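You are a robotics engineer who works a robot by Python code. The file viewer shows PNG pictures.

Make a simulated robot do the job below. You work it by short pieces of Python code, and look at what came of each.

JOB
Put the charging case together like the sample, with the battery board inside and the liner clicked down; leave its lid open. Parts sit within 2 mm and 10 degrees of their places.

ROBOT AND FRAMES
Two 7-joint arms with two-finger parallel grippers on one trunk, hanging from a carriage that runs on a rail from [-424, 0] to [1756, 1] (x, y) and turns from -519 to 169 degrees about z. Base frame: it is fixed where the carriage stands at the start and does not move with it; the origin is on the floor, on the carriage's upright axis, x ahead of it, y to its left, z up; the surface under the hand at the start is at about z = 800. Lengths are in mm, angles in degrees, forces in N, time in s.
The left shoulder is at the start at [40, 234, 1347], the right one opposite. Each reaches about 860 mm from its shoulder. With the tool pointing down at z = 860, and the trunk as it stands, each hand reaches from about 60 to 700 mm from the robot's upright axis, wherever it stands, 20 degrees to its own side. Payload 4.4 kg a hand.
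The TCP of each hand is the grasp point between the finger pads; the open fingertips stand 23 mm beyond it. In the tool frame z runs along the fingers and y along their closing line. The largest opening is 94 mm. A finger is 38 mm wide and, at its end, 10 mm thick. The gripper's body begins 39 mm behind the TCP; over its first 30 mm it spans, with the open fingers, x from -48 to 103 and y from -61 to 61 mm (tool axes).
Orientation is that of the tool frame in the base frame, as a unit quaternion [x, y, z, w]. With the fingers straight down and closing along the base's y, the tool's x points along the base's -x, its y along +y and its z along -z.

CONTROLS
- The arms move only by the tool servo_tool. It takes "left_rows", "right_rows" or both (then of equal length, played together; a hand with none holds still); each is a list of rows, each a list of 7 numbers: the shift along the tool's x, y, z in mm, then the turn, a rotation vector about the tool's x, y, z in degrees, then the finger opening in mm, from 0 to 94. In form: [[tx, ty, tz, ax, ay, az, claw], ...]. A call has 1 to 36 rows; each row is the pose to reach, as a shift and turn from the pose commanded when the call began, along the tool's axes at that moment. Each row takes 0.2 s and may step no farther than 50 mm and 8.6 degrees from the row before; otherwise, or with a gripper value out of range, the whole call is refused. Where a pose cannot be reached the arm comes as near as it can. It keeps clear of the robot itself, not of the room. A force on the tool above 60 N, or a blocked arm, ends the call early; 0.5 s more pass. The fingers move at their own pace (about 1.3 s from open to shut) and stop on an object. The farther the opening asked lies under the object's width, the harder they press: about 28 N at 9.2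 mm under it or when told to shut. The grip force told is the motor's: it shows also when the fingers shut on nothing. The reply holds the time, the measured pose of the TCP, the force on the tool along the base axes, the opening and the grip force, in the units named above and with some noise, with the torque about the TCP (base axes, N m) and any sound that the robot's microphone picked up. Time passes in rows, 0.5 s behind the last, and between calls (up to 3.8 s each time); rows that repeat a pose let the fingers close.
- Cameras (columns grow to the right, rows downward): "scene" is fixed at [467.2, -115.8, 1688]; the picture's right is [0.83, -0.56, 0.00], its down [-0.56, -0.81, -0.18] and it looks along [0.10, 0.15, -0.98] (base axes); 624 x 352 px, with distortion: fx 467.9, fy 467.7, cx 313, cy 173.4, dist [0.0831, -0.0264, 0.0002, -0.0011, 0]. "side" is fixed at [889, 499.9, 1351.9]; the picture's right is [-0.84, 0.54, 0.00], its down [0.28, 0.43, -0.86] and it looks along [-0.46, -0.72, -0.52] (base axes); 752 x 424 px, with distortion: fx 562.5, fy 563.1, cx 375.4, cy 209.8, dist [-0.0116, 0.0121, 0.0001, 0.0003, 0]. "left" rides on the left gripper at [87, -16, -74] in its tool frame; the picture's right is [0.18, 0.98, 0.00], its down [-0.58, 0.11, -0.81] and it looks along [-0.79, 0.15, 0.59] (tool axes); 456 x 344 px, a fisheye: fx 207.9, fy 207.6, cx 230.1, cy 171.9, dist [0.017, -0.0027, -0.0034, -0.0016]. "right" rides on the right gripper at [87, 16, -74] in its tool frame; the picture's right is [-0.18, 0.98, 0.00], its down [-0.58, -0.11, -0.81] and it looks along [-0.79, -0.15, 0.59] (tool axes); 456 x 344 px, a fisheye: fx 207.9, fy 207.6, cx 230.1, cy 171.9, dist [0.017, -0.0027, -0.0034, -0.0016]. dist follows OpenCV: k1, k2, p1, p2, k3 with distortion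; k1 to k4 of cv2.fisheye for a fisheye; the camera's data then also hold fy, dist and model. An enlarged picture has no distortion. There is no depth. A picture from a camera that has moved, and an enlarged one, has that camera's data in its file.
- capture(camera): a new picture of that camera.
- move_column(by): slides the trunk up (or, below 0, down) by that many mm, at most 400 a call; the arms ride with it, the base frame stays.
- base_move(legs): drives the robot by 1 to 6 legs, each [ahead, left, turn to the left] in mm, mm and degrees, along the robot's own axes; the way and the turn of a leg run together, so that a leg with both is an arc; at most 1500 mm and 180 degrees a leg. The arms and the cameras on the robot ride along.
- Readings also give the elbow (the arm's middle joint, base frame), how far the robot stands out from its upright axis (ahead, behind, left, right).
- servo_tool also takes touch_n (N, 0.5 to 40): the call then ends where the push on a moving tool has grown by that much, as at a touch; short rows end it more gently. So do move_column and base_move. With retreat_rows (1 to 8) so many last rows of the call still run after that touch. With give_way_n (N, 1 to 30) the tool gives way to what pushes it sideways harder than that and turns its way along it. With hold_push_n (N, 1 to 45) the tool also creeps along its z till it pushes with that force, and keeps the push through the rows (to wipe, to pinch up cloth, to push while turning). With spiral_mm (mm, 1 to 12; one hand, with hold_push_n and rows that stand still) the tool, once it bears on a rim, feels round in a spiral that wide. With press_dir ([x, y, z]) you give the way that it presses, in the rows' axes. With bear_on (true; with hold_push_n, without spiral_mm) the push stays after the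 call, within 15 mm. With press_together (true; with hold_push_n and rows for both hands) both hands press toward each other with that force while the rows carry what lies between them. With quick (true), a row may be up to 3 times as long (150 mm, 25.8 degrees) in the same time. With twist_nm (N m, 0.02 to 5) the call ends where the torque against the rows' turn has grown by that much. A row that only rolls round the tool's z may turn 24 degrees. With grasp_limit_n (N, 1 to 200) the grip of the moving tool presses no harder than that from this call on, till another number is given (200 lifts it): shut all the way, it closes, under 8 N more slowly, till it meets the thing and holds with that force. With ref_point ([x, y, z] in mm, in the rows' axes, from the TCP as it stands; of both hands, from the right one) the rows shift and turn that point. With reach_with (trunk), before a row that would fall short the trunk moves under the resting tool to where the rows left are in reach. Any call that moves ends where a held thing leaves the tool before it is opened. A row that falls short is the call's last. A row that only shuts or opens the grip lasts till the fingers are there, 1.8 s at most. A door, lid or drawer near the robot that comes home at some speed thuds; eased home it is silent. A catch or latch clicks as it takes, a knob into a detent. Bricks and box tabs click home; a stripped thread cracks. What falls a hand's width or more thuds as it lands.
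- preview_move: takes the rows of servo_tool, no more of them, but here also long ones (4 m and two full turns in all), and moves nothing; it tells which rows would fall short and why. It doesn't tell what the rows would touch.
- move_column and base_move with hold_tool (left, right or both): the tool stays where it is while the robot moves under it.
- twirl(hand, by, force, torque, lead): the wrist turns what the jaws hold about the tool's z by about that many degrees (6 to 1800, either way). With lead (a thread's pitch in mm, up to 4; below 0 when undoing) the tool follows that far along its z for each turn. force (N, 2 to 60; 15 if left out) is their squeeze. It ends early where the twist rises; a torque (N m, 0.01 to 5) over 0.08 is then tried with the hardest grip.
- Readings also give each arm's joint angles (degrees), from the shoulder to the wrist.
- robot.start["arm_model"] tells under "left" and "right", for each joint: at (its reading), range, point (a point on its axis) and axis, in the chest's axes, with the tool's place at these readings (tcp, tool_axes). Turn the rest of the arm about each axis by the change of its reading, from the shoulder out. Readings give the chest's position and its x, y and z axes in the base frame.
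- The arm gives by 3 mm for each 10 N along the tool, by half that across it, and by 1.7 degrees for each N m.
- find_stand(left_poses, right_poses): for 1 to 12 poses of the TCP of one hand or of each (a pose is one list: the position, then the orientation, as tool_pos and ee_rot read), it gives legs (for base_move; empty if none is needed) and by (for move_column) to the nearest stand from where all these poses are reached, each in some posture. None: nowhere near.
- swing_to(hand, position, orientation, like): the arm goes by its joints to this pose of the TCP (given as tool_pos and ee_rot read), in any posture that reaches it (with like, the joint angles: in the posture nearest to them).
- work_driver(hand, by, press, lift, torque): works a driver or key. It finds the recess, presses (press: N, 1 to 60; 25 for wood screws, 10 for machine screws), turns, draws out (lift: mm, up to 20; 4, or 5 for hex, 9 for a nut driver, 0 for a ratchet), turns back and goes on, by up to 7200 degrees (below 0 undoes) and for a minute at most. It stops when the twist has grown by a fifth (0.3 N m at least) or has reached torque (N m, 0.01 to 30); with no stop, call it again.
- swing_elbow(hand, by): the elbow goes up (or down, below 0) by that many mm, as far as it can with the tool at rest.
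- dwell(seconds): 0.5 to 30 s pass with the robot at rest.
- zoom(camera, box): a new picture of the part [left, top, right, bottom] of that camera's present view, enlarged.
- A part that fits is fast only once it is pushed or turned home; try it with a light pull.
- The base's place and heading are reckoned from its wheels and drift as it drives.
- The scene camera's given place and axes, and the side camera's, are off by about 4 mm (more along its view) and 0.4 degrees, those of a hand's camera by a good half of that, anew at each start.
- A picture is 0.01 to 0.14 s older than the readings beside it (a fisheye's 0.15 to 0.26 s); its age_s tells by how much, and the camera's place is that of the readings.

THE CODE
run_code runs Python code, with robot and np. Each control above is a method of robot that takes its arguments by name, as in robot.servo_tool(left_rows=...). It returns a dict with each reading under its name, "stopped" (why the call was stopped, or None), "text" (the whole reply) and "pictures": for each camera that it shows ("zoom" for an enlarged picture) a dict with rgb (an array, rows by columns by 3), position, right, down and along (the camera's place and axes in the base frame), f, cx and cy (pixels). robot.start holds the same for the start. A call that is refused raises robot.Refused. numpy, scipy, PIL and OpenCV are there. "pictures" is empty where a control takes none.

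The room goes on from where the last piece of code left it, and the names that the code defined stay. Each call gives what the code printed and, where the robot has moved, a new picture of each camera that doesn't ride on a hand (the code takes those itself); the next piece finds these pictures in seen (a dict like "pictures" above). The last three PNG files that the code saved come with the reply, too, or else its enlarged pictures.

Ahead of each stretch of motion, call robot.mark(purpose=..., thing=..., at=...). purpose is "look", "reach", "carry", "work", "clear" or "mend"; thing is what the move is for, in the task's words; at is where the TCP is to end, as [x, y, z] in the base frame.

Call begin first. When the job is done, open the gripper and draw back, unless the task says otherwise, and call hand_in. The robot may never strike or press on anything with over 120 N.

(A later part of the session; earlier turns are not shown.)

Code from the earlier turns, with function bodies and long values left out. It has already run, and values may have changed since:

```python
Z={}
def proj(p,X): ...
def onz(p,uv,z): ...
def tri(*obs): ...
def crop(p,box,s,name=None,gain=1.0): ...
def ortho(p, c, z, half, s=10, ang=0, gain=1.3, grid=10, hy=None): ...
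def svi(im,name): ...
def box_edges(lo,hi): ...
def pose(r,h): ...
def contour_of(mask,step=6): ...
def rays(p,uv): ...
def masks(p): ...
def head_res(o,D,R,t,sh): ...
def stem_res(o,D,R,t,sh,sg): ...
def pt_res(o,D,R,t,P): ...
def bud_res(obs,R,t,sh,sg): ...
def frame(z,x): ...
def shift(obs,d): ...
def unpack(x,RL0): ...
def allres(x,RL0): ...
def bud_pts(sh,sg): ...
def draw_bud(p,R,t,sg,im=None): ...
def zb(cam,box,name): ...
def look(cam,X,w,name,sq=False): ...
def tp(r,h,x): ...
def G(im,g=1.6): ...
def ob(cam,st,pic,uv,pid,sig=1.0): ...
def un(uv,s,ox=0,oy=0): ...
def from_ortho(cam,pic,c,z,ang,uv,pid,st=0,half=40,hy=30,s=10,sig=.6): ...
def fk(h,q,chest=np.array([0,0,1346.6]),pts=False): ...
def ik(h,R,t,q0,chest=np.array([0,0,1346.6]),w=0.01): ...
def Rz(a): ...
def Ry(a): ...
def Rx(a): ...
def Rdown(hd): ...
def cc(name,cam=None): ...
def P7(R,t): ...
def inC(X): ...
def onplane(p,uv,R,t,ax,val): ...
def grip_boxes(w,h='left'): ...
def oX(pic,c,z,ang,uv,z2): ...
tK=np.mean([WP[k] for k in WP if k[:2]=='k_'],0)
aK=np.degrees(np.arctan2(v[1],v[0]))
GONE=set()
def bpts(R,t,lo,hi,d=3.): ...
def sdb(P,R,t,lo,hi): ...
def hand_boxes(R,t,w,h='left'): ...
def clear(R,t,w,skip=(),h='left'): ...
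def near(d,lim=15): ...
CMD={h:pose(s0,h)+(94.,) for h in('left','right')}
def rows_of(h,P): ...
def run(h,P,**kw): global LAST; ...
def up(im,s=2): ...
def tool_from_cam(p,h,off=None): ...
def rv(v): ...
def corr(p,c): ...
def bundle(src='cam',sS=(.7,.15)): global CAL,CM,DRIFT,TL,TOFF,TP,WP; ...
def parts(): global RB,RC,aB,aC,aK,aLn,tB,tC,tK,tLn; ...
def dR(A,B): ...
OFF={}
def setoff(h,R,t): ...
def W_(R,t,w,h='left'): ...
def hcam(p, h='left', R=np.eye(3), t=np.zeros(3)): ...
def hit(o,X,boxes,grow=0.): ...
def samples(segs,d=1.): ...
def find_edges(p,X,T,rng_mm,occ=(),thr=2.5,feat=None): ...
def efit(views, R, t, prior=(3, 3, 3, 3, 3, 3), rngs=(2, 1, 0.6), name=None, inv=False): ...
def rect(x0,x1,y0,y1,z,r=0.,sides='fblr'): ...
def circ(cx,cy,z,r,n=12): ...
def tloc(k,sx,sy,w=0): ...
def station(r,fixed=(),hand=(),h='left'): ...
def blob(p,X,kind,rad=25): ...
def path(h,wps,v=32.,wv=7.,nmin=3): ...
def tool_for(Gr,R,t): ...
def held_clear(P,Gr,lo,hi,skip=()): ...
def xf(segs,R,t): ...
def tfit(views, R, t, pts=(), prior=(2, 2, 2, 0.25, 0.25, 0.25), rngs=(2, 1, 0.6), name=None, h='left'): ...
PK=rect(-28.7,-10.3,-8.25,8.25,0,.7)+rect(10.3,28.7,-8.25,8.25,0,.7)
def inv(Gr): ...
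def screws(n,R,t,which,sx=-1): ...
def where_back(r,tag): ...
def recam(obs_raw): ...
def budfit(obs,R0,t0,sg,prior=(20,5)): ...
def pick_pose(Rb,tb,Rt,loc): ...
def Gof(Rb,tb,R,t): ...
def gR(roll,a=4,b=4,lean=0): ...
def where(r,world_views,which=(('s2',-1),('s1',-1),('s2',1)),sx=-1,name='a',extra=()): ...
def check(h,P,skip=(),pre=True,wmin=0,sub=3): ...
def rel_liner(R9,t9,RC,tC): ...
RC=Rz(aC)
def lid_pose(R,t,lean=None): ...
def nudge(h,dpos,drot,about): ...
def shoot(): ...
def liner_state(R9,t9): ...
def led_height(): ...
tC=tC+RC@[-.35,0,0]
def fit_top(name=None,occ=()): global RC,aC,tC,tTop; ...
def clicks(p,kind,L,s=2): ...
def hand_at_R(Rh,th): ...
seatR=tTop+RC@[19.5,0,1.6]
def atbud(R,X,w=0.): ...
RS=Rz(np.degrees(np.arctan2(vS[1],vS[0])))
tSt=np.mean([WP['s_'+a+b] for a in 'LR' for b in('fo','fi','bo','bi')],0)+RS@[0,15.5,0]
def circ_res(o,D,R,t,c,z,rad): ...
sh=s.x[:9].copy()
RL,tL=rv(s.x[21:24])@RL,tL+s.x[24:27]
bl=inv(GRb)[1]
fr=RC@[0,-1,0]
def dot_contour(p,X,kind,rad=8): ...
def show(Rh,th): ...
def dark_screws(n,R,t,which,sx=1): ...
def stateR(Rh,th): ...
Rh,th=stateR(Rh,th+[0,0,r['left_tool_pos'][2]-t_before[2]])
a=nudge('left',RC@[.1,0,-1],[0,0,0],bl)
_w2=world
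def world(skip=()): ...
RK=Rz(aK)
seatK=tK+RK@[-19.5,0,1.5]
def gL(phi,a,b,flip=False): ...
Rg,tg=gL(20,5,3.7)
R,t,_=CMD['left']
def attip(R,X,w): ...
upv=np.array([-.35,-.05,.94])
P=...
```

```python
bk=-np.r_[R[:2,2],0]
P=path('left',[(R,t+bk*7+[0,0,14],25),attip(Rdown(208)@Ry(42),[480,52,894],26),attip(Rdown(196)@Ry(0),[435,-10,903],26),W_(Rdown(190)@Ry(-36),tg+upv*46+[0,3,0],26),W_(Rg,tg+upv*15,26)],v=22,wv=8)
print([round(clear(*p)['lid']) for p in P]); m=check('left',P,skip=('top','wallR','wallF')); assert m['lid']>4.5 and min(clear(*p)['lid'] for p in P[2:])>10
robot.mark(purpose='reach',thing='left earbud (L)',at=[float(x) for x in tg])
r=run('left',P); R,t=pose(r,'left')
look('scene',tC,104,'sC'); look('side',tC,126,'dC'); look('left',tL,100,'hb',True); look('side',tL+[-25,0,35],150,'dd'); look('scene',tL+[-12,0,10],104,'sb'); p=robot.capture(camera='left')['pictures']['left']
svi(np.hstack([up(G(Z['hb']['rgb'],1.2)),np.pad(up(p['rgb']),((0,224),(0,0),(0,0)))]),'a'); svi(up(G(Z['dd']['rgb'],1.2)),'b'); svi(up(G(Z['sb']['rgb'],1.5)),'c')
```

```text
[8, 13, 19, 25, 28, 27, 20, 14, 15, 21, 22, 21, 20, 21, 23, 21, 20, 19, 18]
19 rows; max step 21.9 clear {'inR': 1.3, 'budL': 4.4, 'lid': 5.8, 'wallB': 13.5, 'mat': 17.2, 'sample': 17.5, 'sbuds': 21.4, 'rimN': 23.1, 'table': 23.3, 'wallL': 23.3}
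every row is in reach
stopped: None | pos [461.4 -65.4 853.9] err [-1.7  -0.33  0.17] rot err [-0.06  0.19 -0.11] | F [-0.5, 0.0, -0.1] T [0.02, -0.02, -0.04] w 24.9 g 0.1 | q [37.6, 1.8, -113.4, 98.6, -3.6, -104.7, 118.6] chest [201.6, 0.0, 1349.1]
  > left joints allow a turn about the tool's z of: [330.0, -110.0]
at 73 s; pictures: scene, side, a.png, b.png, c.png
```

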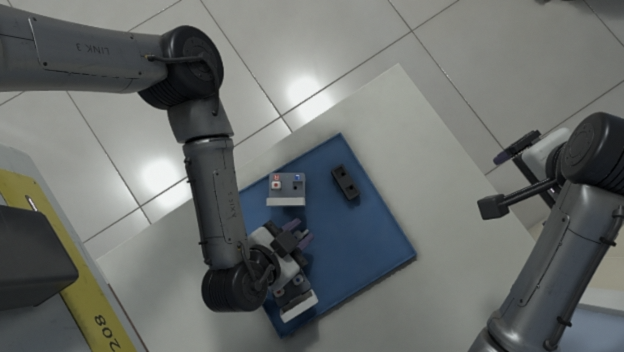

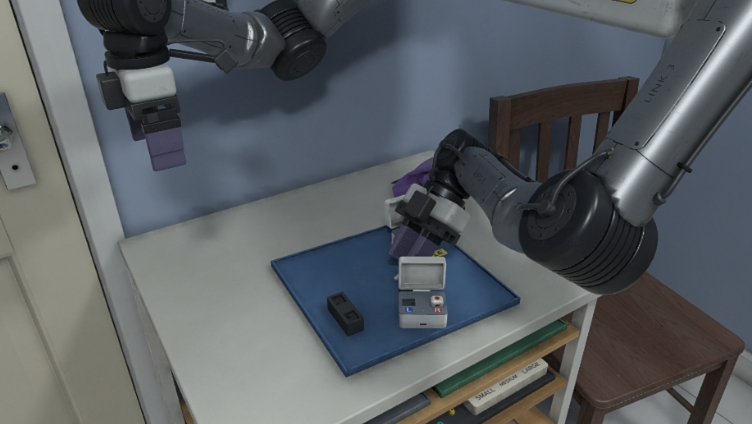

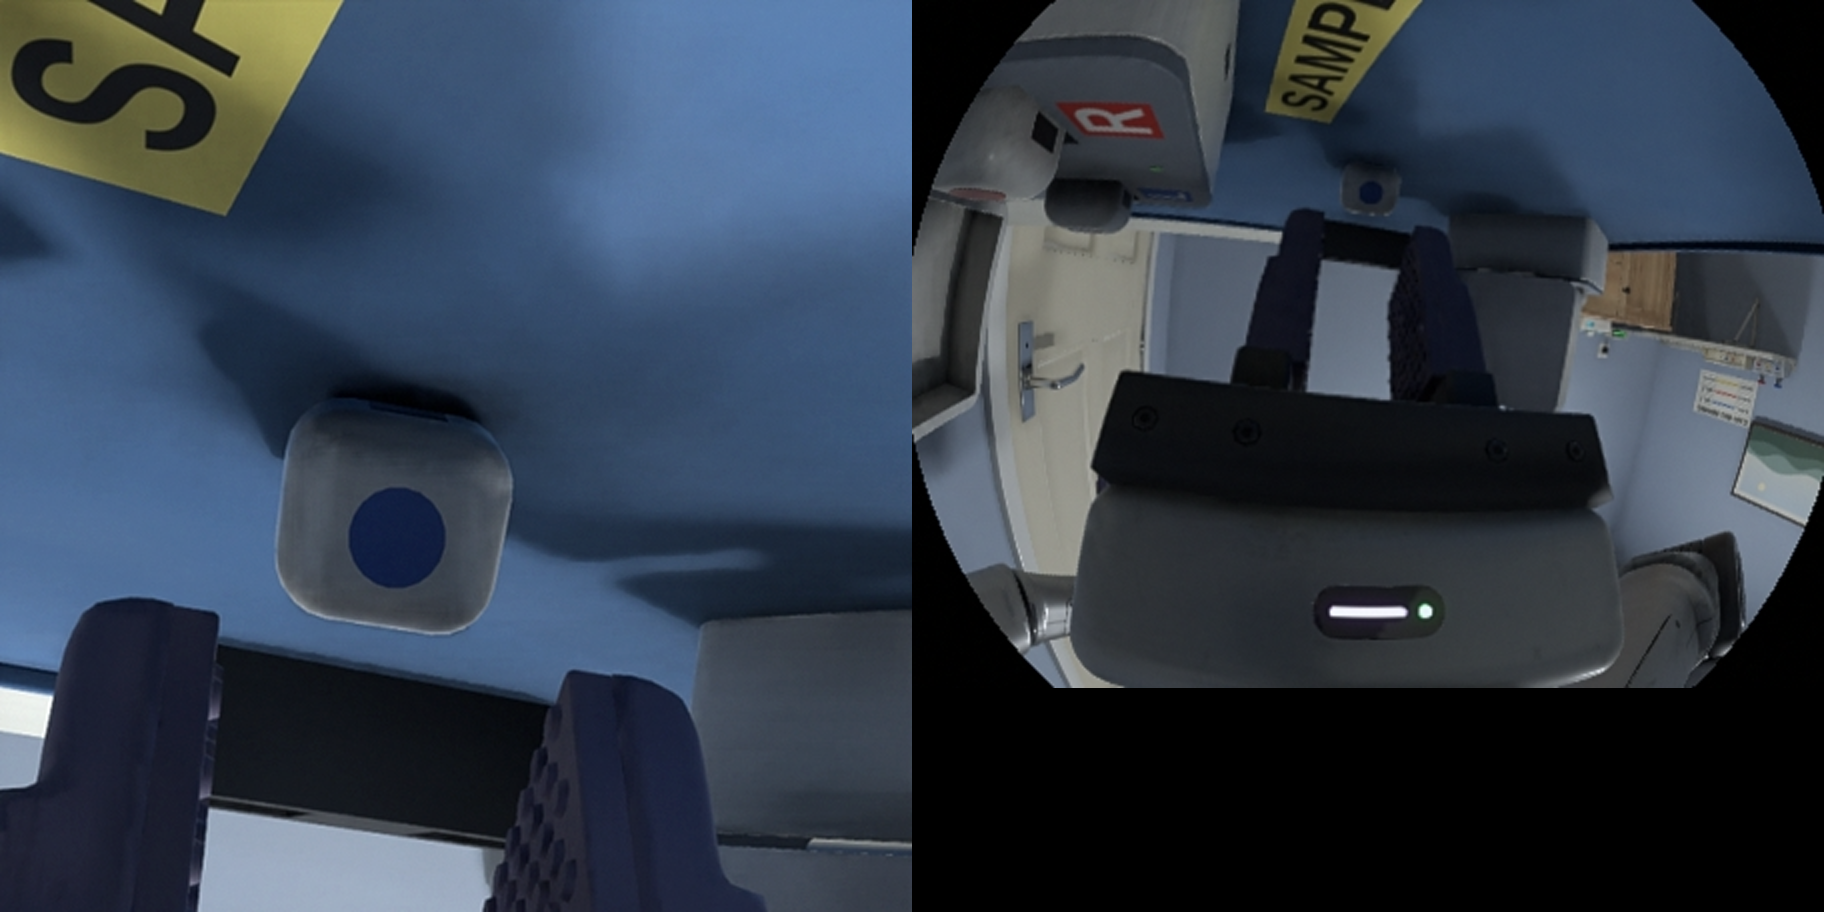

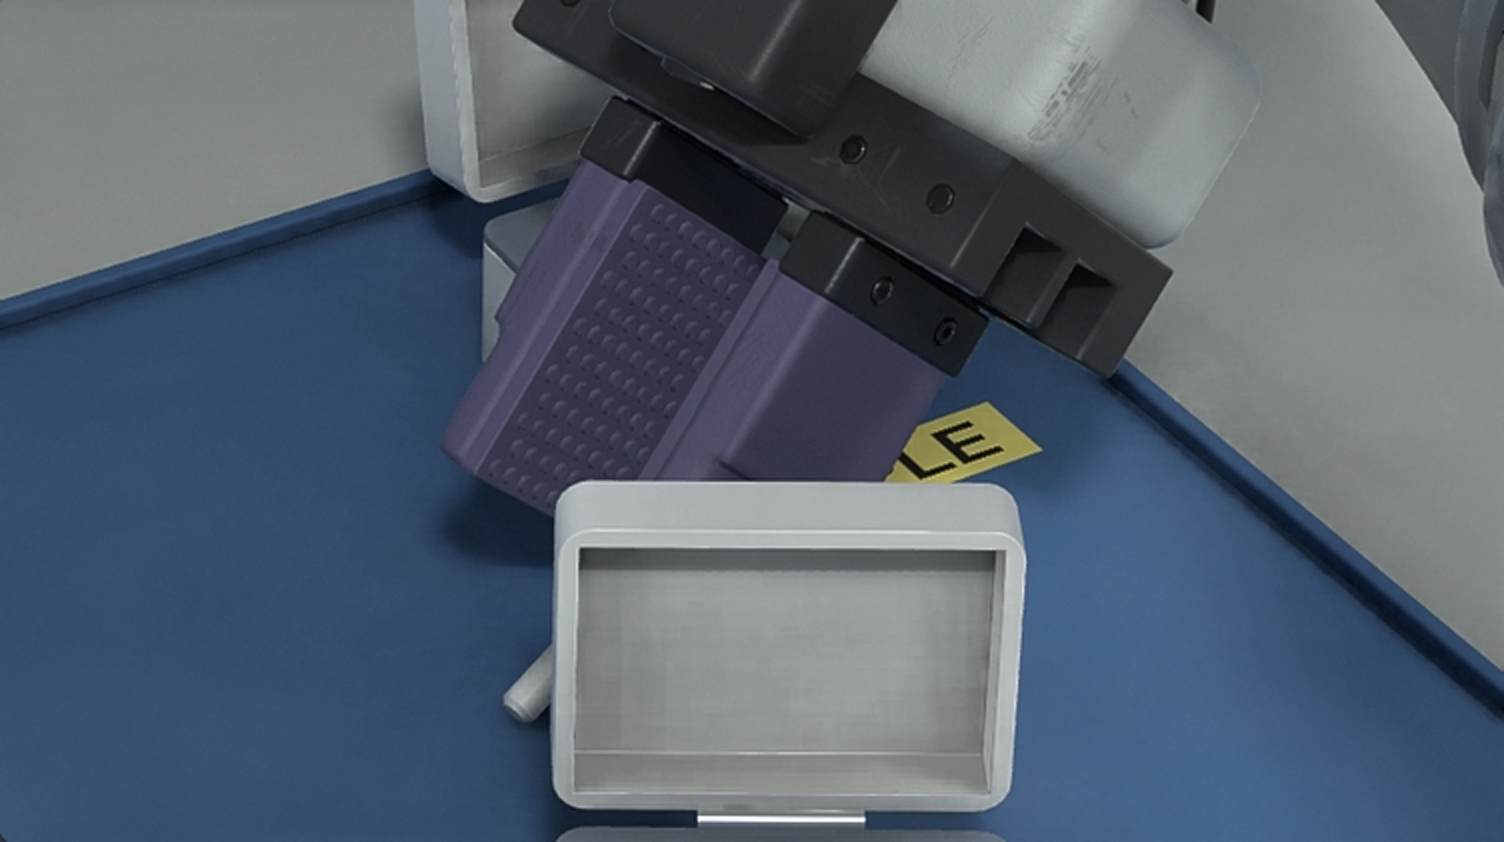

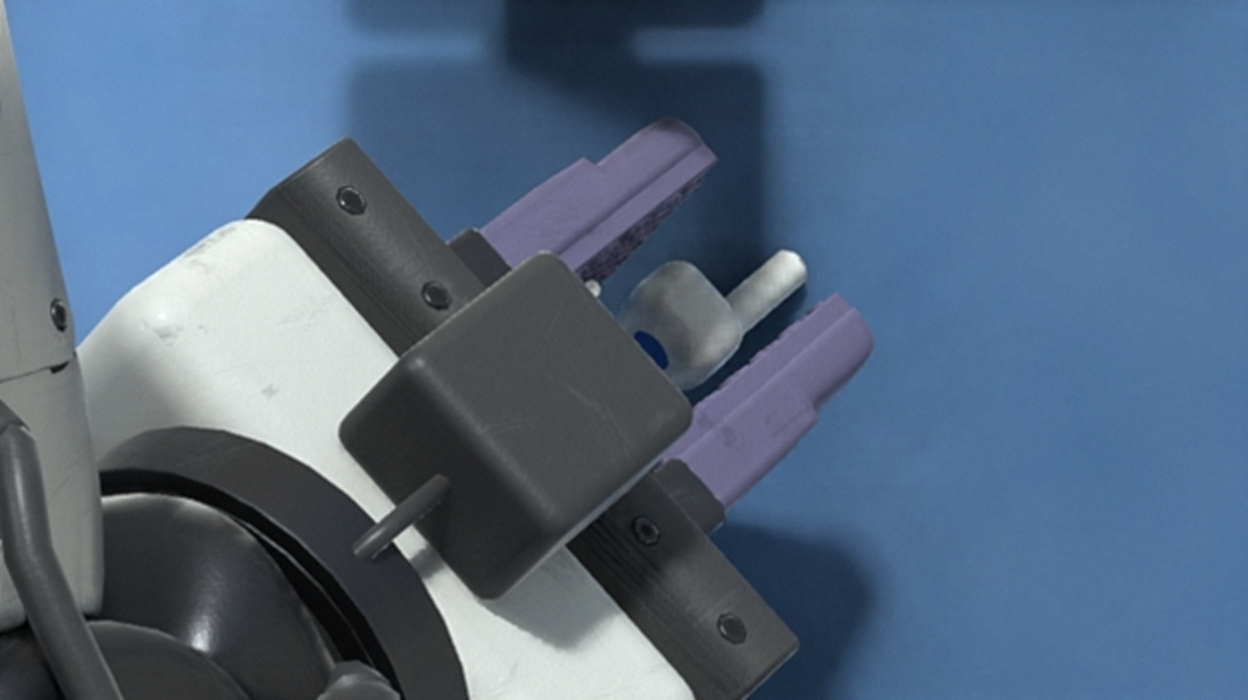

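```python
R,t=pose(r,'left'); Ldot=tL+RL@[0,0,sh[2]+.1]
fx=[('sb',un(uv,2),tloc(k,-1,sy)) for k,sy,uv in [('s2',1,(350,200)),('s1',1,(436,295)),('s1',-1,(645.5,529.5)),('s2',-1,(732,627))]]+[('dd',un(uv,2),tloc(k,-1,sy)) for k,sy,uv in [('s1',1,(853,149.5)),('s2',1,(939,198))]]
hd=[('hb',un((227,215),2),WP['y2']),('hb',un((397,537.5),2),Ldot)]
Rh,th=station(r,fx,hd); print('bud in tool',Rh.T@(tL-th),'true-cmd',th-CMD['left'][1],dR(Rh,Rg))
fit_top(occ=[(RC,seatR,(-9.5,-8.5,-2),(9.5,8.5,7))])
def seat_check(seat,kind):
    X=seat+[0,0,6.6]; D,e=tri(*[(cc(n),dot_contour(cc(n),X,kind).mean(0)) for n in('sC','dC')]); print(kind,'dot in liner',RC.T@(D-tTop),e)
seatR=tTop+RC@[19.5,0,1.6]; seatL=tTop+RC@[-19.5,0,1.6]; seat_check(seatR,'r'); print('sample',RS.T@(WP['s_R']-tSt),RS.T@(WP['s_L']-tSt))
OFF['left']=(np.eye(3),CMD['left'][1]-th)
P=path('left',[W_(Rg,tg,23)],v=6)
r=run('left',P,touch_n=3.5)
def hand_at_L(Rh,th,dot=True):
    look('left',tL,100,'hb',True); look('side',tL+[-25,0,25],150,'dd'); look('scene',tL+[-12,0,10],104,'sb')
    for i in range(2):
        pts=screws('dd',Rh,th,(('s2',1),('s1',1)))+screws('sb',Rh,th,(('s2',1),('s1',1),('s1',-1),('s2',-1)))
        if dot: pts+=[('hb',dot_contour(hcam(Z['hb'],'left',Rh,th),Ldot,'b').mean(0),Ldot)]
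        Rh,th=tfit([('hb',[(WP['y2'],WP['y3']),(WP['y2'],.75*WP['y2']+.25*WP['y1'])],())],Rh,th,pts,rngs=(1,.6))
    print('bud in tool',Rh.T@(tL-th),near(clear(Rh,th,23,('budL',)))); return Rh,th
Rh,th=hand_at_L(Rh,tg)
svi(draw_bud(crop(hcam(Z['hb'],'left',Rh,th),(0,0,456,456),2,gain=1.4),RL,tL,1),'a')
```

```text
true-read [ 2.22  0.44  0.44  0.59 -0.65  0.1 ] res [ 0.82 -2.41  0.06 -2.04 -0.72 -2.11 -0.71 -2.25  0.39 -4.04  1.12 -4.65 -0.14  2.93  2.86  1.87]
bud in tool [21.74 -0.5  33.74] true-cmd [0.52 0.11 0.61] [ 0.53 -0.46 -0.01]
  efit n [120, 127] med res 0.24 dx [-0.06  0.06  0.01 -0.   -0.   -0.03] sd [0.02 0.04 0.04 0.02 0.02 0.09]
liner top [505.24  22.68 832.96] 146.3479784779841
r dot in liner [19.81 -0.14  8.19] [ 0.05 -0.04 -0.01]
sample [19.55  0.27  7.97] [-19.59   0.2    7.95]
stopped: None | pos [466.3 -65.3 837.8] err [-1.53 -0.87 -0.22] rot err [0.1  0.35 0.07] | F [-0.1, 0.1, 0.2] T [0.02, 0.01, 0.01] w 24.9 g 0.1 | q [36.9, 1.9, -113.5, 95.7, -4.2, -101.9, 118.8] chest [201.7, 0.1, 1349.1]
  > left joints allow a turn about the tool's z of: [330.0, -110.0]
  tfit n [26] med res 0.61 pts [-1.04 -1.84  2.98  1.11  0.95  0.33  0.84  0.24 -0.38 -0.43  0.04 -0.74  0.53  0.19] dx [-0.3   0.29 -1.18 -0.28 -0.   -0.01] sd [0.18 0.06 0.04 0.07 0.19 0.07]
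  tfit n [26] med res 0.63 pts [-0.95 -1.76  3.06  0.97  0.94  0.25  0.94  0.25 -0.32 -0.5  -0.07 -0.74  0.56  0.21] dx [-0.06 -0.01  0.   -0.02  0.04 -0.  ] sd [0.18 0.06 0.03 0.06 0.19 0.07]
bud in tool [13.1  -0.38 18.57] {'mat': 0.9, 'rimN': 5.4, 'sbuds': 5.4, 'table': 7.0, 'sample': 13.1}
at 74 s; pictures: scene, side, a.png
```

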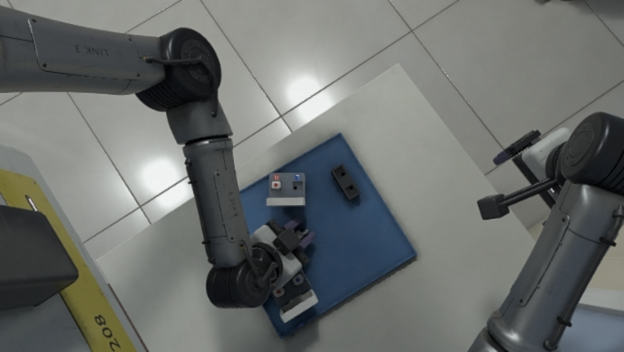

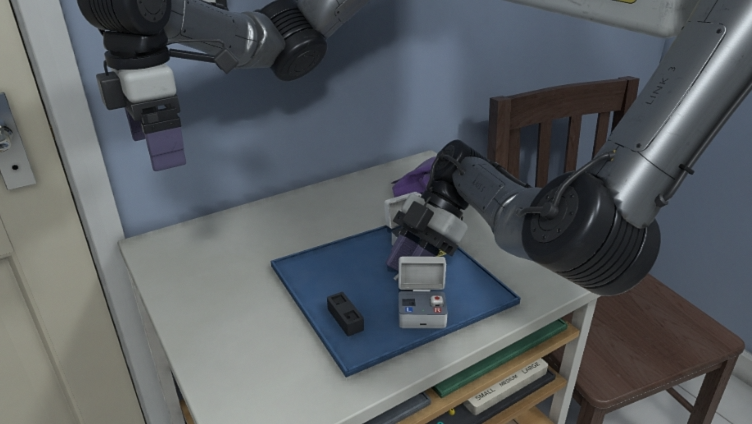

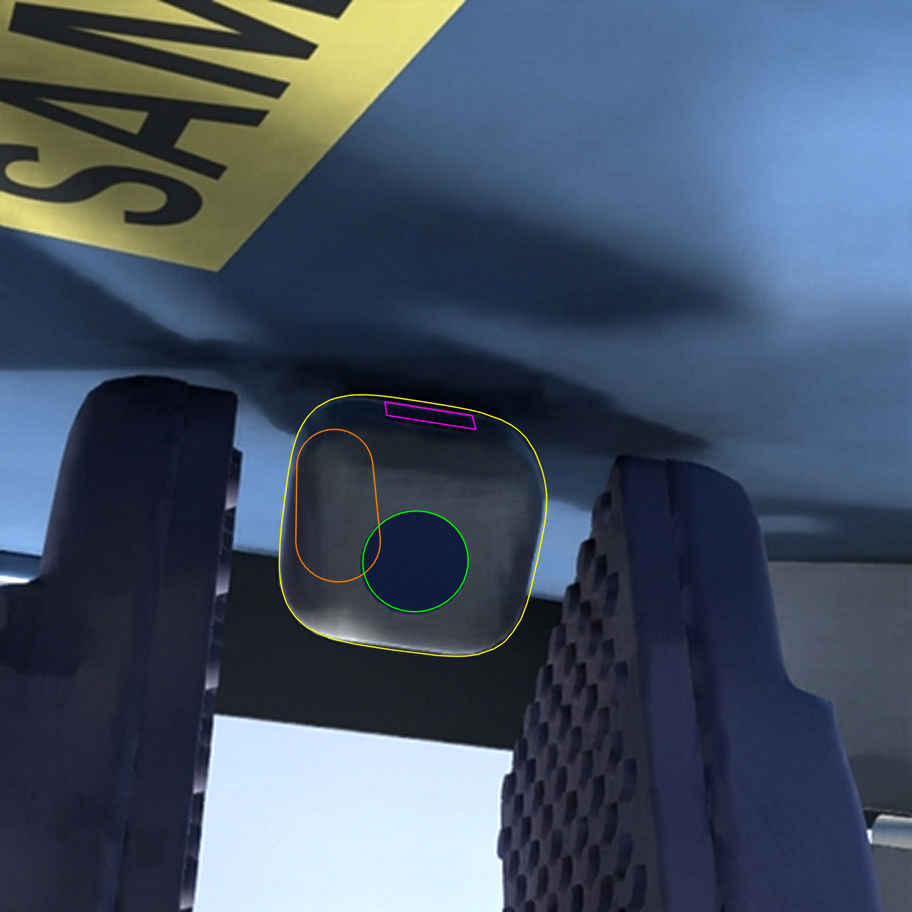

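```python
a=nudge('left',np.array([0,-.2,.8]),[0,0,0],[0,0,0])
r=run('left',[a[:2]+(21.5,),a[:2]+(0.,)],grasp_limit_n=7.8)
Rh,th=hand_at_L(Rh,th+[0,0,.8],dot=False)
svi(draw_bud(crop(hcam(Z['hb'],'left',Rh,th),(0,0,456,456),2,gain=1.4),RL,tL,1),'a')
GONE.add('budL'); GLb=Gof(RL,tL,Rh,th); bl=inv(GLb)[1]; OFF['left']=(np.eye(3),np.array([.5,0,1.]))
Rf,tf=tool_for(GLb,RK,seatK+[0,0,23]); R,t,_=CMD['left']
P=path('left',[(R,t+[0,-1,16],0),atbud(Rdown(186)@Ry(-28),[505,-72,850]),atbud(Rdown(180)@Ry(8),[575,-35,864]),W_(Rf,tf+[-1,-1,5],0),W_(Rf,tf,0)],v=16,wv=7)
m=check('left',P,wmin=18,skip=('mat','table'))
```

```text
stopped: None | pos [467.7 -64.3 838.7] err [-0.13  0.33 -0.12] rot err [0.1  0.35 0.07] | F [0.9, 0.0, -0.2] T [0.01, -0.01, -0.01] w 16.9 g 7.9 | q [36.9, 2.0, -113.4, 95.9, -4.2, -102.1, 118.7] chest [201.6, 0.1, 1349.1]
  > left joints allow a turn about the tool's z of: [330.0, -110.0]
  tfit n [27] med res 0.39 pts [-0.91 -0.75  3.39  1.47  1.12  0.26  1.08  0.51 -0.26  0.26  0.45 -0.24] dx [-0.29 -0.48 -0.47 -0.07  0.18 -0.02] sd [0.21 0.07 0.05 0.07 0.23 0.08]
  tfit n [27] med res 0.27 pts [-0.8  -0.82  3.44  1.43  1.3   0.24  1.06  0.49 -0.18  0.23  0.33 -0.27] dx [-0.15 -0.04 -0.02 -0.03  0.18  0.01] sd [0.21 0.07 0.06 0.07 0.23 0.08]
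bud in tool [12.84  0.09 19.23] {'mat': 1.2, 'sbuds': 5.8, 'rimN': 6.6, 'table': 7.3, 'sample': 13.6}
16 rows; max step 17.7 clear {'sbuds': 8.7, 'rimN': 9.6, 'lid': 14.3, 'block': 16.1, 'sample': 16.7}
every row is in reach
at 75 s; pictures: scene, side, a.png
```

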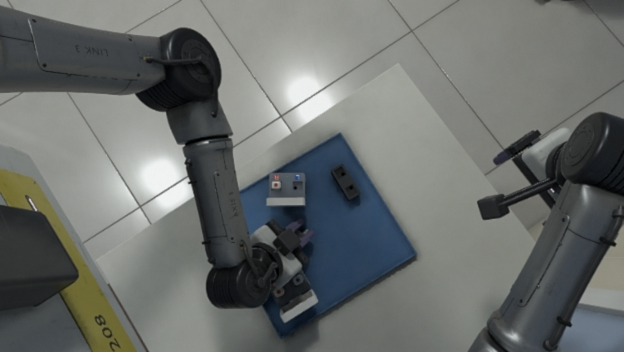

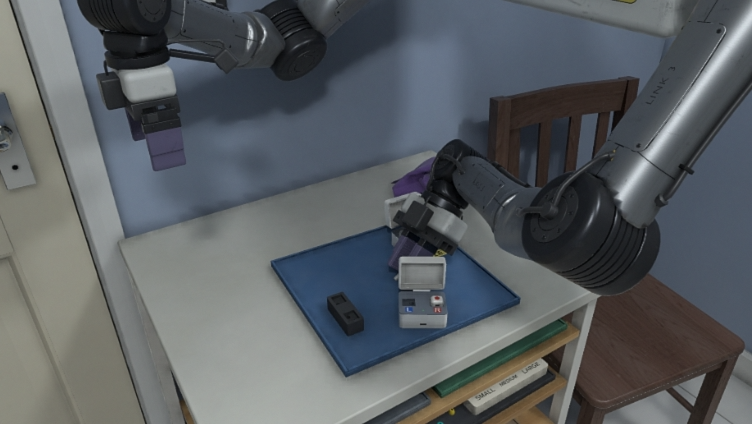

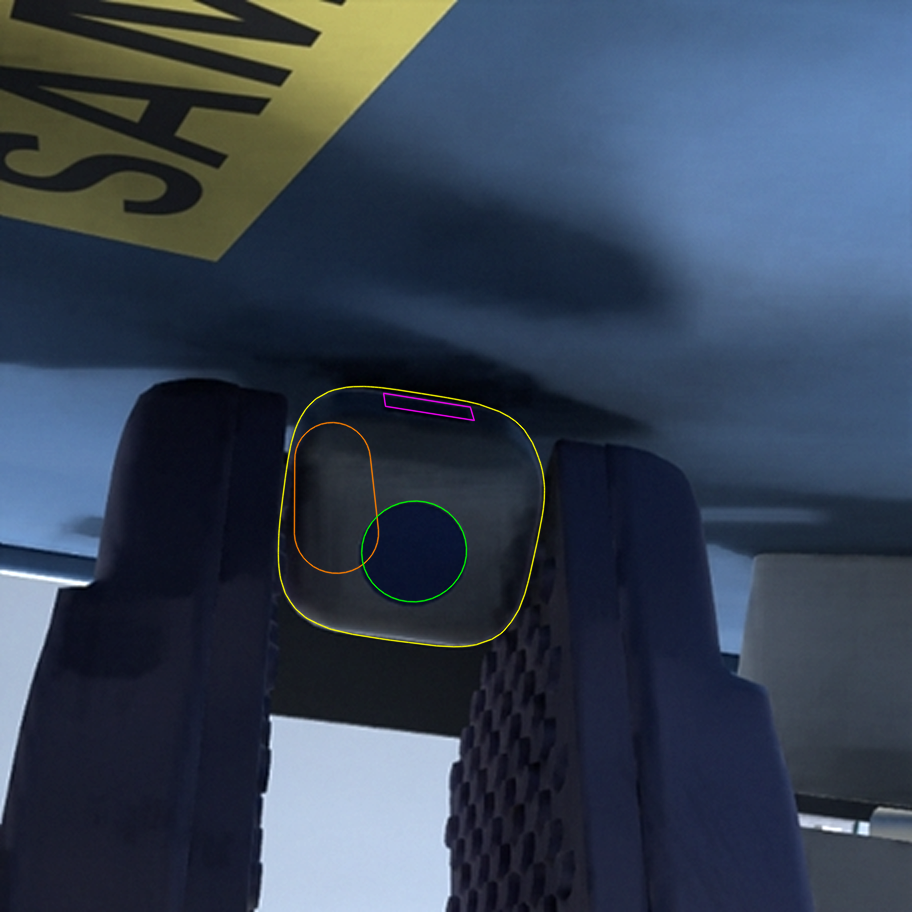

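```python
robot.mark(purpose='carry',thing='left earbud (L)',at=[float(x) for x in tf-[0,0,16]])
r=run('left',P,grasp_limit_n=10); R,t=pose(r,'left')
def shootK():
    look('left',seatK+[0,-4,10],100,'hb',True); look('side',seatK+[15,0,35],150,'dd'); look('scene',seatK+[12,0,10],110,'sb')
shootK()
svi(up(G(Z['hb']['rgb'],1.4)),'a'); svi(up(G(Z['dd']['rgb'],1.4)),'b'); svi(up(G(Z['sb']['rgb'],1.6),2.5),'c')
```

```text
stopped: None | pos [620.1 -14.  867.4] err [-0.09 -0.74 -0.32] rot err [-0.06  0.13 -0.01] | F [0.3, 0.1, -0.4] T [0.0, 0.0, -0.02] w 16.8 g 8.4 | q [49.3, 9.0, -84.2, 73.5, 69.1, -87.5, 60.7] chest [201.6, 0.1, 1349.0]
  > left joints allow a turn about the tool's z of: [230.0, -140.0]
at 79 s; pictures: scene, side, a.png, b.png, c.png
```

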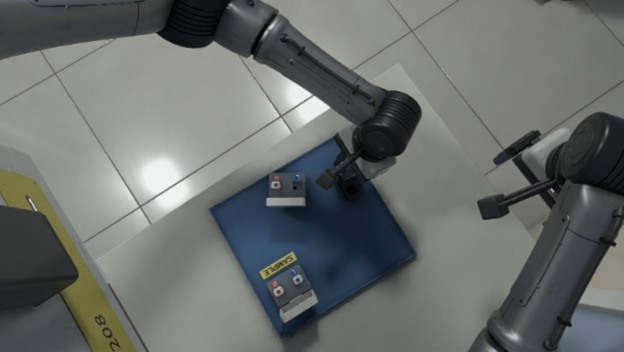

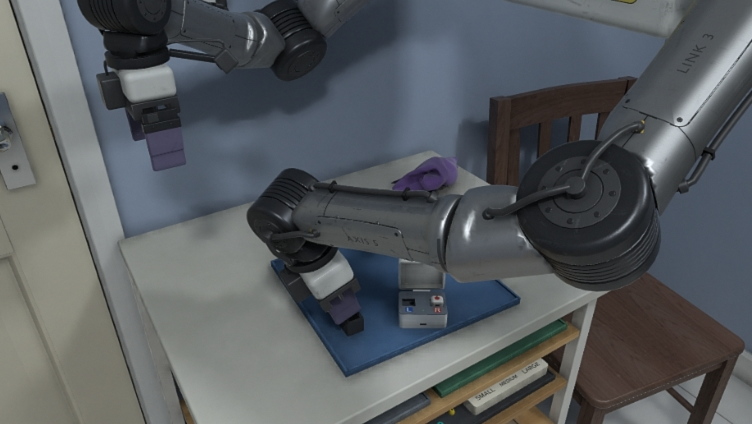

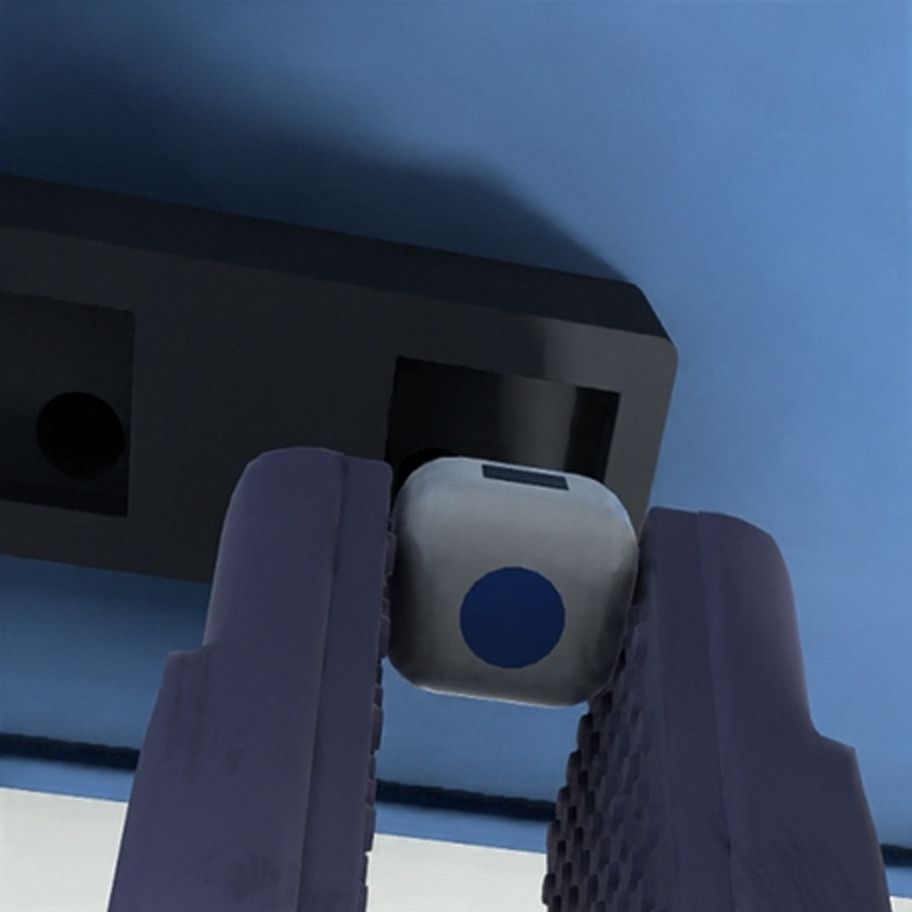

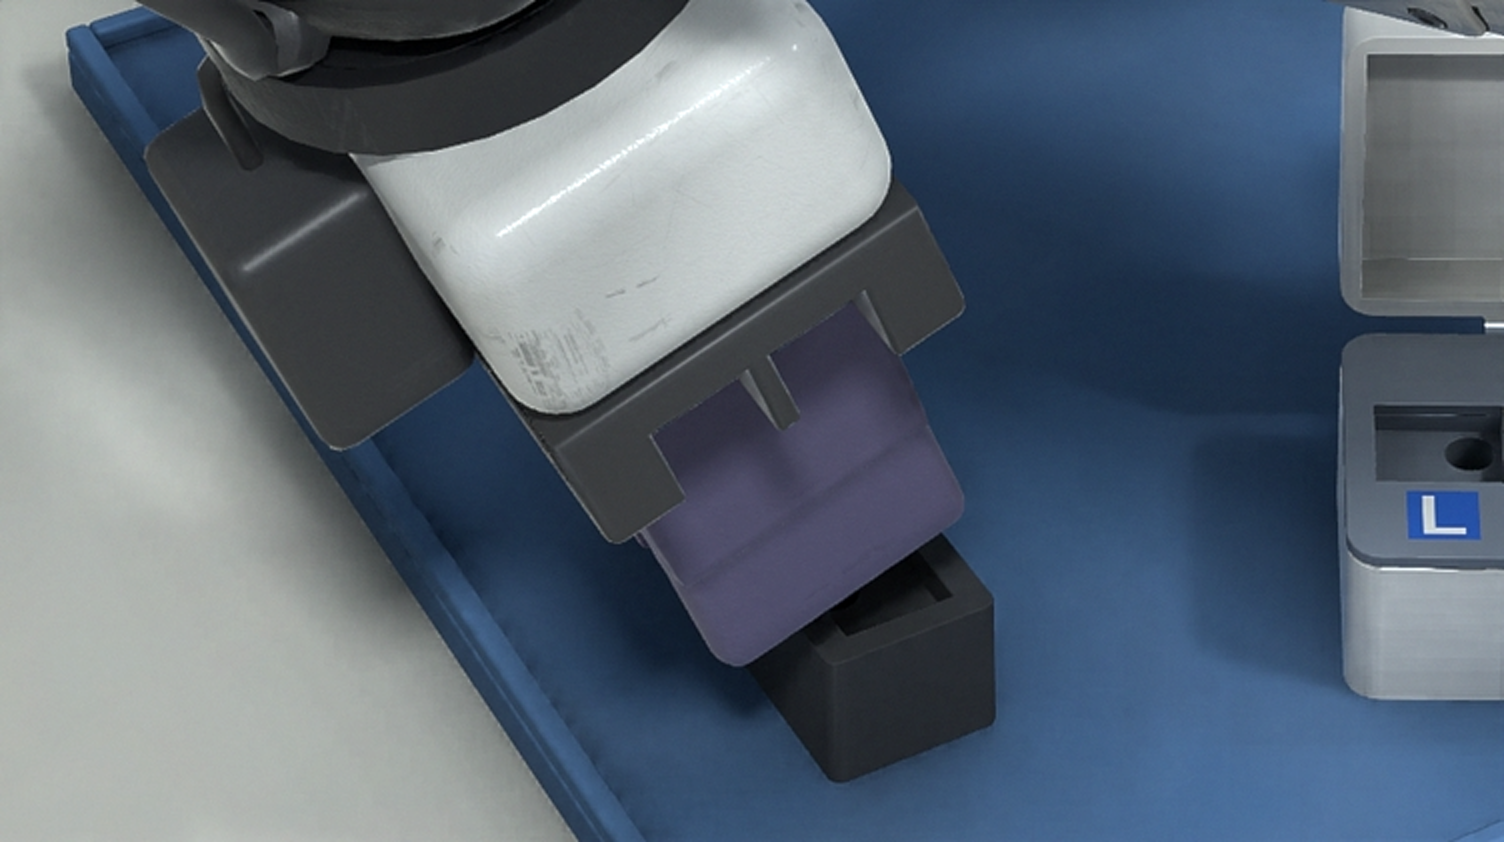

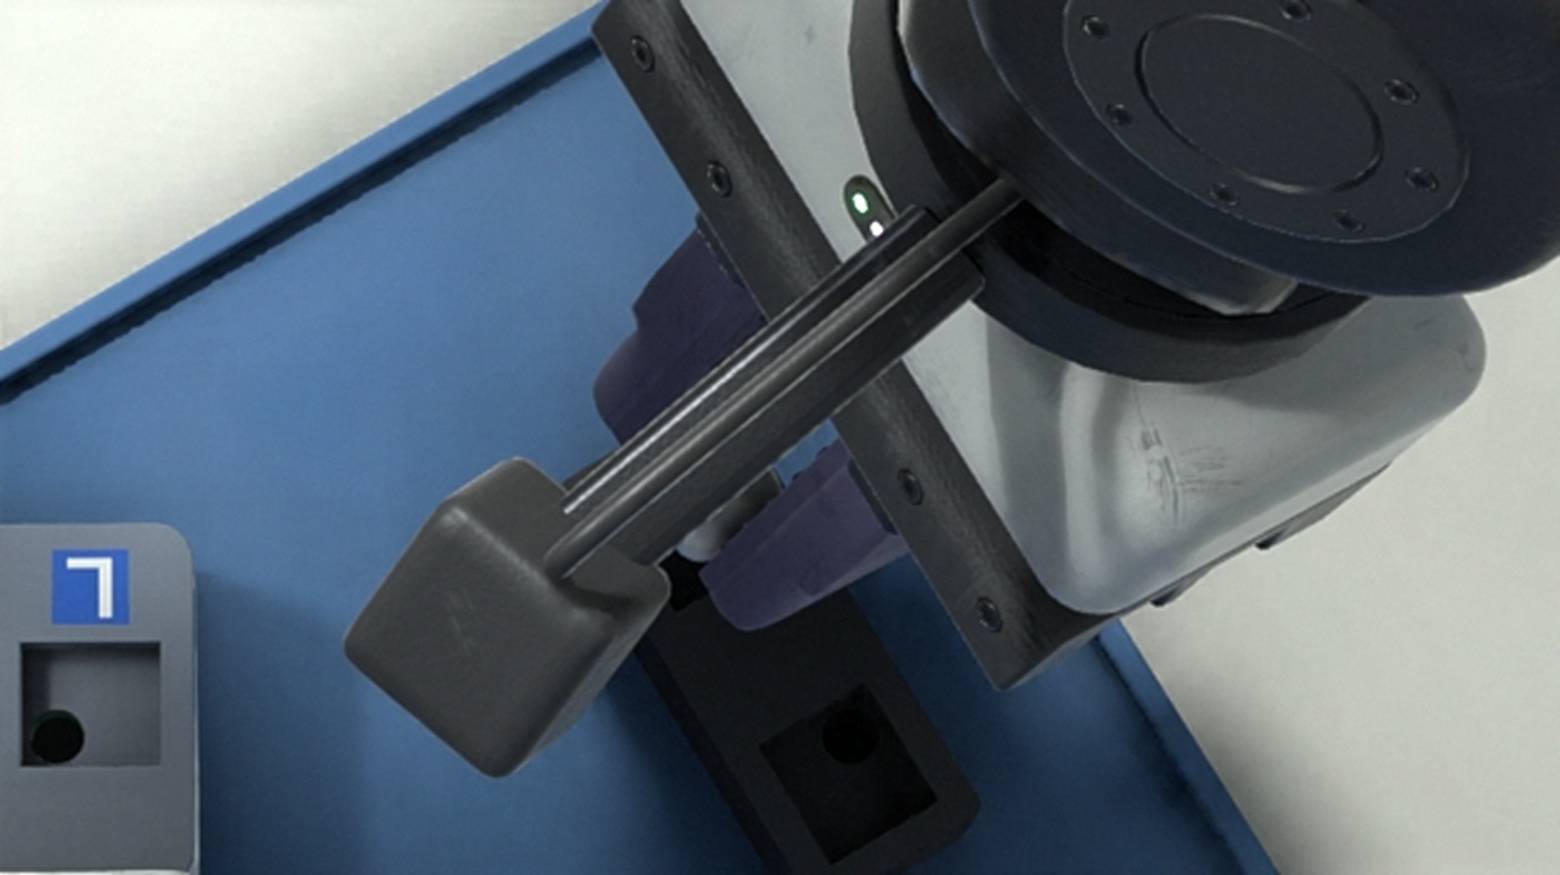

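```python
ph0=hcam(Z['hb']); Gi=inv(GLb); dl=Gi[0]@[0,0,sh[2]+.1]+Gi[1]
o_=[clicks(ph0,'head',[(398,492),(415,468),(450,457),(520,462),(585,476),(615,497),(632,527),(605,688),(570,705),(500,700),(430,692),(398,672)]),clicks(ph0,'win',[(568,490),(483,478),(482,464),(566,476)]),('dot',rays(ph0,dot_contour(ph0,dl,'b')))]
Gi=budfit(o_,*Gi,1,prior=(1,.25)); GLb=inv(Gi); bl=Gi[1]; dl=Gi[0]@[0,0,sh[2]+.1]+Gi[1]; print(bl)
fx=[('sb',un(uv,2.5),tloc(k,1,sy)) for k,sy,uv in [('s2',1,(642,52)),('s1',1,(719,178)),('s1',-1,(909,487)),('s2',-1,(988,614))]]
hd=[('hb',un(uv,2),tK+RK@X) for uv,X in [((620,392),[-28.7,-8.25,0]),((398,356),[-10.3,-8.25,0]),((135,312),[10.3,-8.25,0]),((127,517),[10.3,8.25,0])]]
Rh,th=station(r,fx,hd)
KM=PK+rect(-33,33,-13,13,0,3,'lb')+circ(15,3.55,-5.1,3.5)
def showL(Rh,th,Rs,seat):
    Ro=Rh@Gi[0]; to=th+Rh@Gi[1]; print('head',Rs.T@(to-seat),'tip',Rs.T@(to+Ro@[4.5,3.4,-20.4]-seat)-[4.5,3.5,-6.6],'rot',Rs.T@dR(Ro,Rs),near(clear(Rh,th,17.5),20),'dot in hand',dot_contour(hcam(Z['hb']),dl,'b').mean(0)-proj(hcam(Z['hb']),dl)[0])
def stateK(Rh,th):
    for rg in [(1.5,1),(.6,.4)]:
        occ=hand_boxes(Rh,th,18)[:-1]+[(Rh@Gi[0],th+Rh@Gi[1],(-9,-8,-6),(9,8,6))]
        Rh,th=tfit([('hb',xf(KM,RK,tK),occ)],Rh,th,screws('sb',Rh,th,(('s2',1),('s1',1),('s1',-1),('s2',-1)),1),rngs=rg,name='a')
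    showL(Rh,th,RK,seatK); return Rh,th
showL(Rh,th,RK,seatK); Rh,th=stateK(Rh,th)
```

```text
budfit rms 0.046 dx [ 0.33  0.37 -0.18 -0.17 -0.08  0.13] sd [0.54 0.56 0.65 0.17 0.07 0.22]
[12.67  0.01 19.36]
true-read [-0.02  0.81 -0.14 -0.1  -0.1  -0.05] res [ 0.36  1.1   0.33  0.37 -0.02 -0.78 -0.09 -0.3  -0.49  0.36 -0.8  -0.31  0.61 -0.12  0.29  0.17]
head [ 0.01  0.5  23.37] tip [0.14 0.28 9.58] rot [-0.39 -0.42  0.23] {'block': 15.6} dot in hand [ 0.02 -0.67]
  tfit n [90] med res 0.2 pts [ 0.25  0.45  0.54  0.43 -0.36 -0.37 -0.32 -0.39] dx [-0.06  0.06 -0.02  0.02 -0.07  0.05] sd [0.08 0.05 0.31 0.06 0.05 0.08]
  tfit n [93] med res 0.15 pts [ 0.2   0.34  0.45  0.34 -0.29 -0.16 -0.29 -0.41] dx [-0.   -0.   -0.03  0.01 -0.02  0.01] sd [0.08 0.05 0.3  0.06 0.05 0.08]
head [-0.04  0.46 23.3 ] tip [0.08 0.27 9.51] rot [-0.31 -0.38  0.29] {'block': 15.6} dot in hand [ 0.02 -0.67]
at 79 s; pictures: a.png
```

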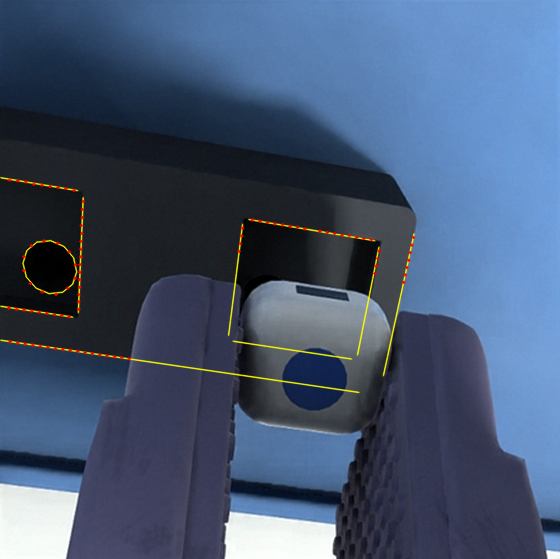

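```python
t_before=np.array(r['left_tool_pos'])
P=[nudge('left',RK@[-.05,-.3,-z],[0,0,0],bl) for z in (1.5,4,6.5,8,9,10,11,12.2,13.4,14.5,15)]
r=run('left',P,touch_n=3); shootK()
Rh,th=stateK(Rh,th+[0,0,r['left_tool_pos'][2]-t_before[2]])
```

```text
stopped: stopped in row 8 (left hand): the force on the tool changed by as much as was asked; the commanded pose now lies on the row's line, as far along as the tool got | pos [619.3 -12.4 857.4] err [-0.59  0.79  4.68] rot err [ 0.05  0.02 -0.03] | F [-0.7, 0.4, -0.5] T [0.06, 0.04, 0.0] w 16.8 g 7.9 | q [48.7, 8.4, -84.4, 71.9, 68.5, -86.7, 59.9] chest [201.6, 0.1, 1348.9]
  > left joints allow a turn about the tool's z of: [230.0, -140.0]
  > stopped in row 8 (left hand): the force on the tool changed by as much as was asked; the commanded pose now lies on the row's line, as far along as the tool got
  tfit n [67] med res 0.3 pts [ 0.32  0.43  0.36  0.22 -0.31 -0.45 -0.28 -0.18] dx [-0.32 -0.41  0.08  0.15 -0.12  0.04] sd [0.09 0.05 0.31 0.07 0.06 0.09]
  tfit n [71] med res 0.31 pts [ 0.46  0.52  0.21  0.27 -0.29 -0.46 -0.29 -0.2 ] dx [-0.01  0.01  0.04  0.01 -0.01 -0.  ] sd [0.09 0.05 0.31 0.07 0.06 0.09]
head [ 0.36  0.18 13.39] tip [ 0.42  0.04 -0.41] rot [-0.19 -0.22  0.33] {'block': 6.2} dot in hand [ 0.22 -0.63]
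at 81 s; pictures: scene, side, a.png
```

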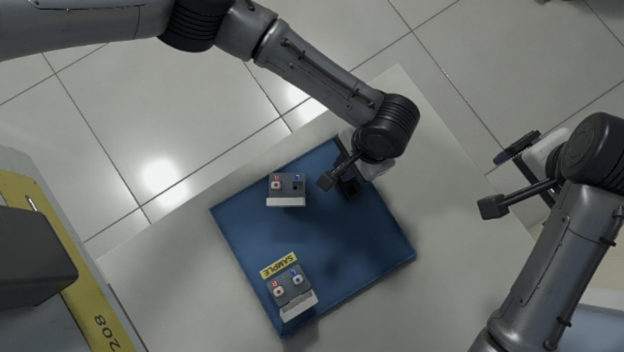

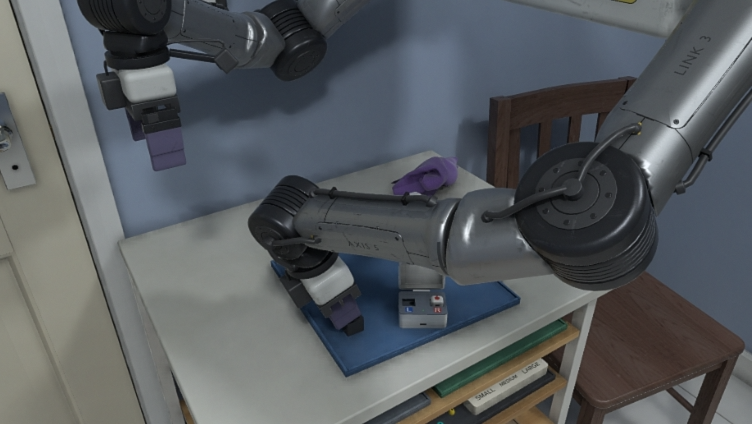

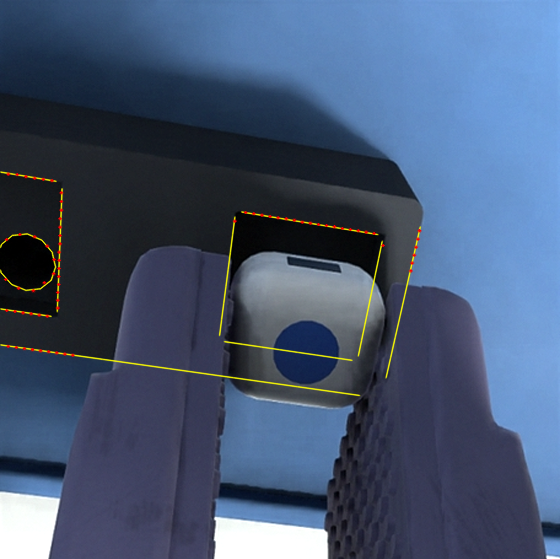

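```python
t_before=np.array(r['left_tool_pos'])
P=[nudge('left',RK@[-.42,-.05,-z],[0,0,0],bl) for z in (-.1,.4,1.2,2.2,3.2,4.2,5.2,5.8,6)]
r=run('left',P,touch_n=3); shootK()
Rh,th=stateK(Rh,th+[0,0,r['left_tool_pos'][2]-t_before[2]])
```

```text
stopped: None | pos [618.7 -13.5 853.9] err [-0.58 -1.52  2.5 ] rot err [ 0.05  0.02 -0.03] | F [0.0, 0.5, 0.4] T [-0.03, 0.02, -0.04] w 16.8 g 8.0 | q [48.4, 8.3, -84.5, 71.0, 68.3, -86.1, 59.3] chest [201.6, 0.1, 1349.0]
  > left joints allow a turn about the tool's z of: [230.0, -140.0]
  tfit n [55] med res 0.24 pts [ 0.13  0.01  0.33  0.4  -0.3  -0.37 -0.1   0.01] dx [ 0.23  0.87 -1.42 -0.01 -0.04  0.02] sd [0.09 0.05 0.32 0.07 0.06 0.09]
  tfit n [58] med res 0.19 pts [ 0.02 -0.04  0.27  0.2  -0.25 -0.31 -0.01  0.18] dx [ 0.02 -0.   -0.08 -0.02  0.   -0.01] sd [0.09 0.05 0.29 0.07 0.06 0.09]
head [-0.52  0.39  8.37] tip [-0.45  0.26 -5.42] rot [-0.15 -0.24  0.34] {'block': 1.6, 'rimX': 16.6, 'mat': 17.7} dot in hand [ 0.06 -0.66]
at 83 s; pictures: scene, side, a.png
```

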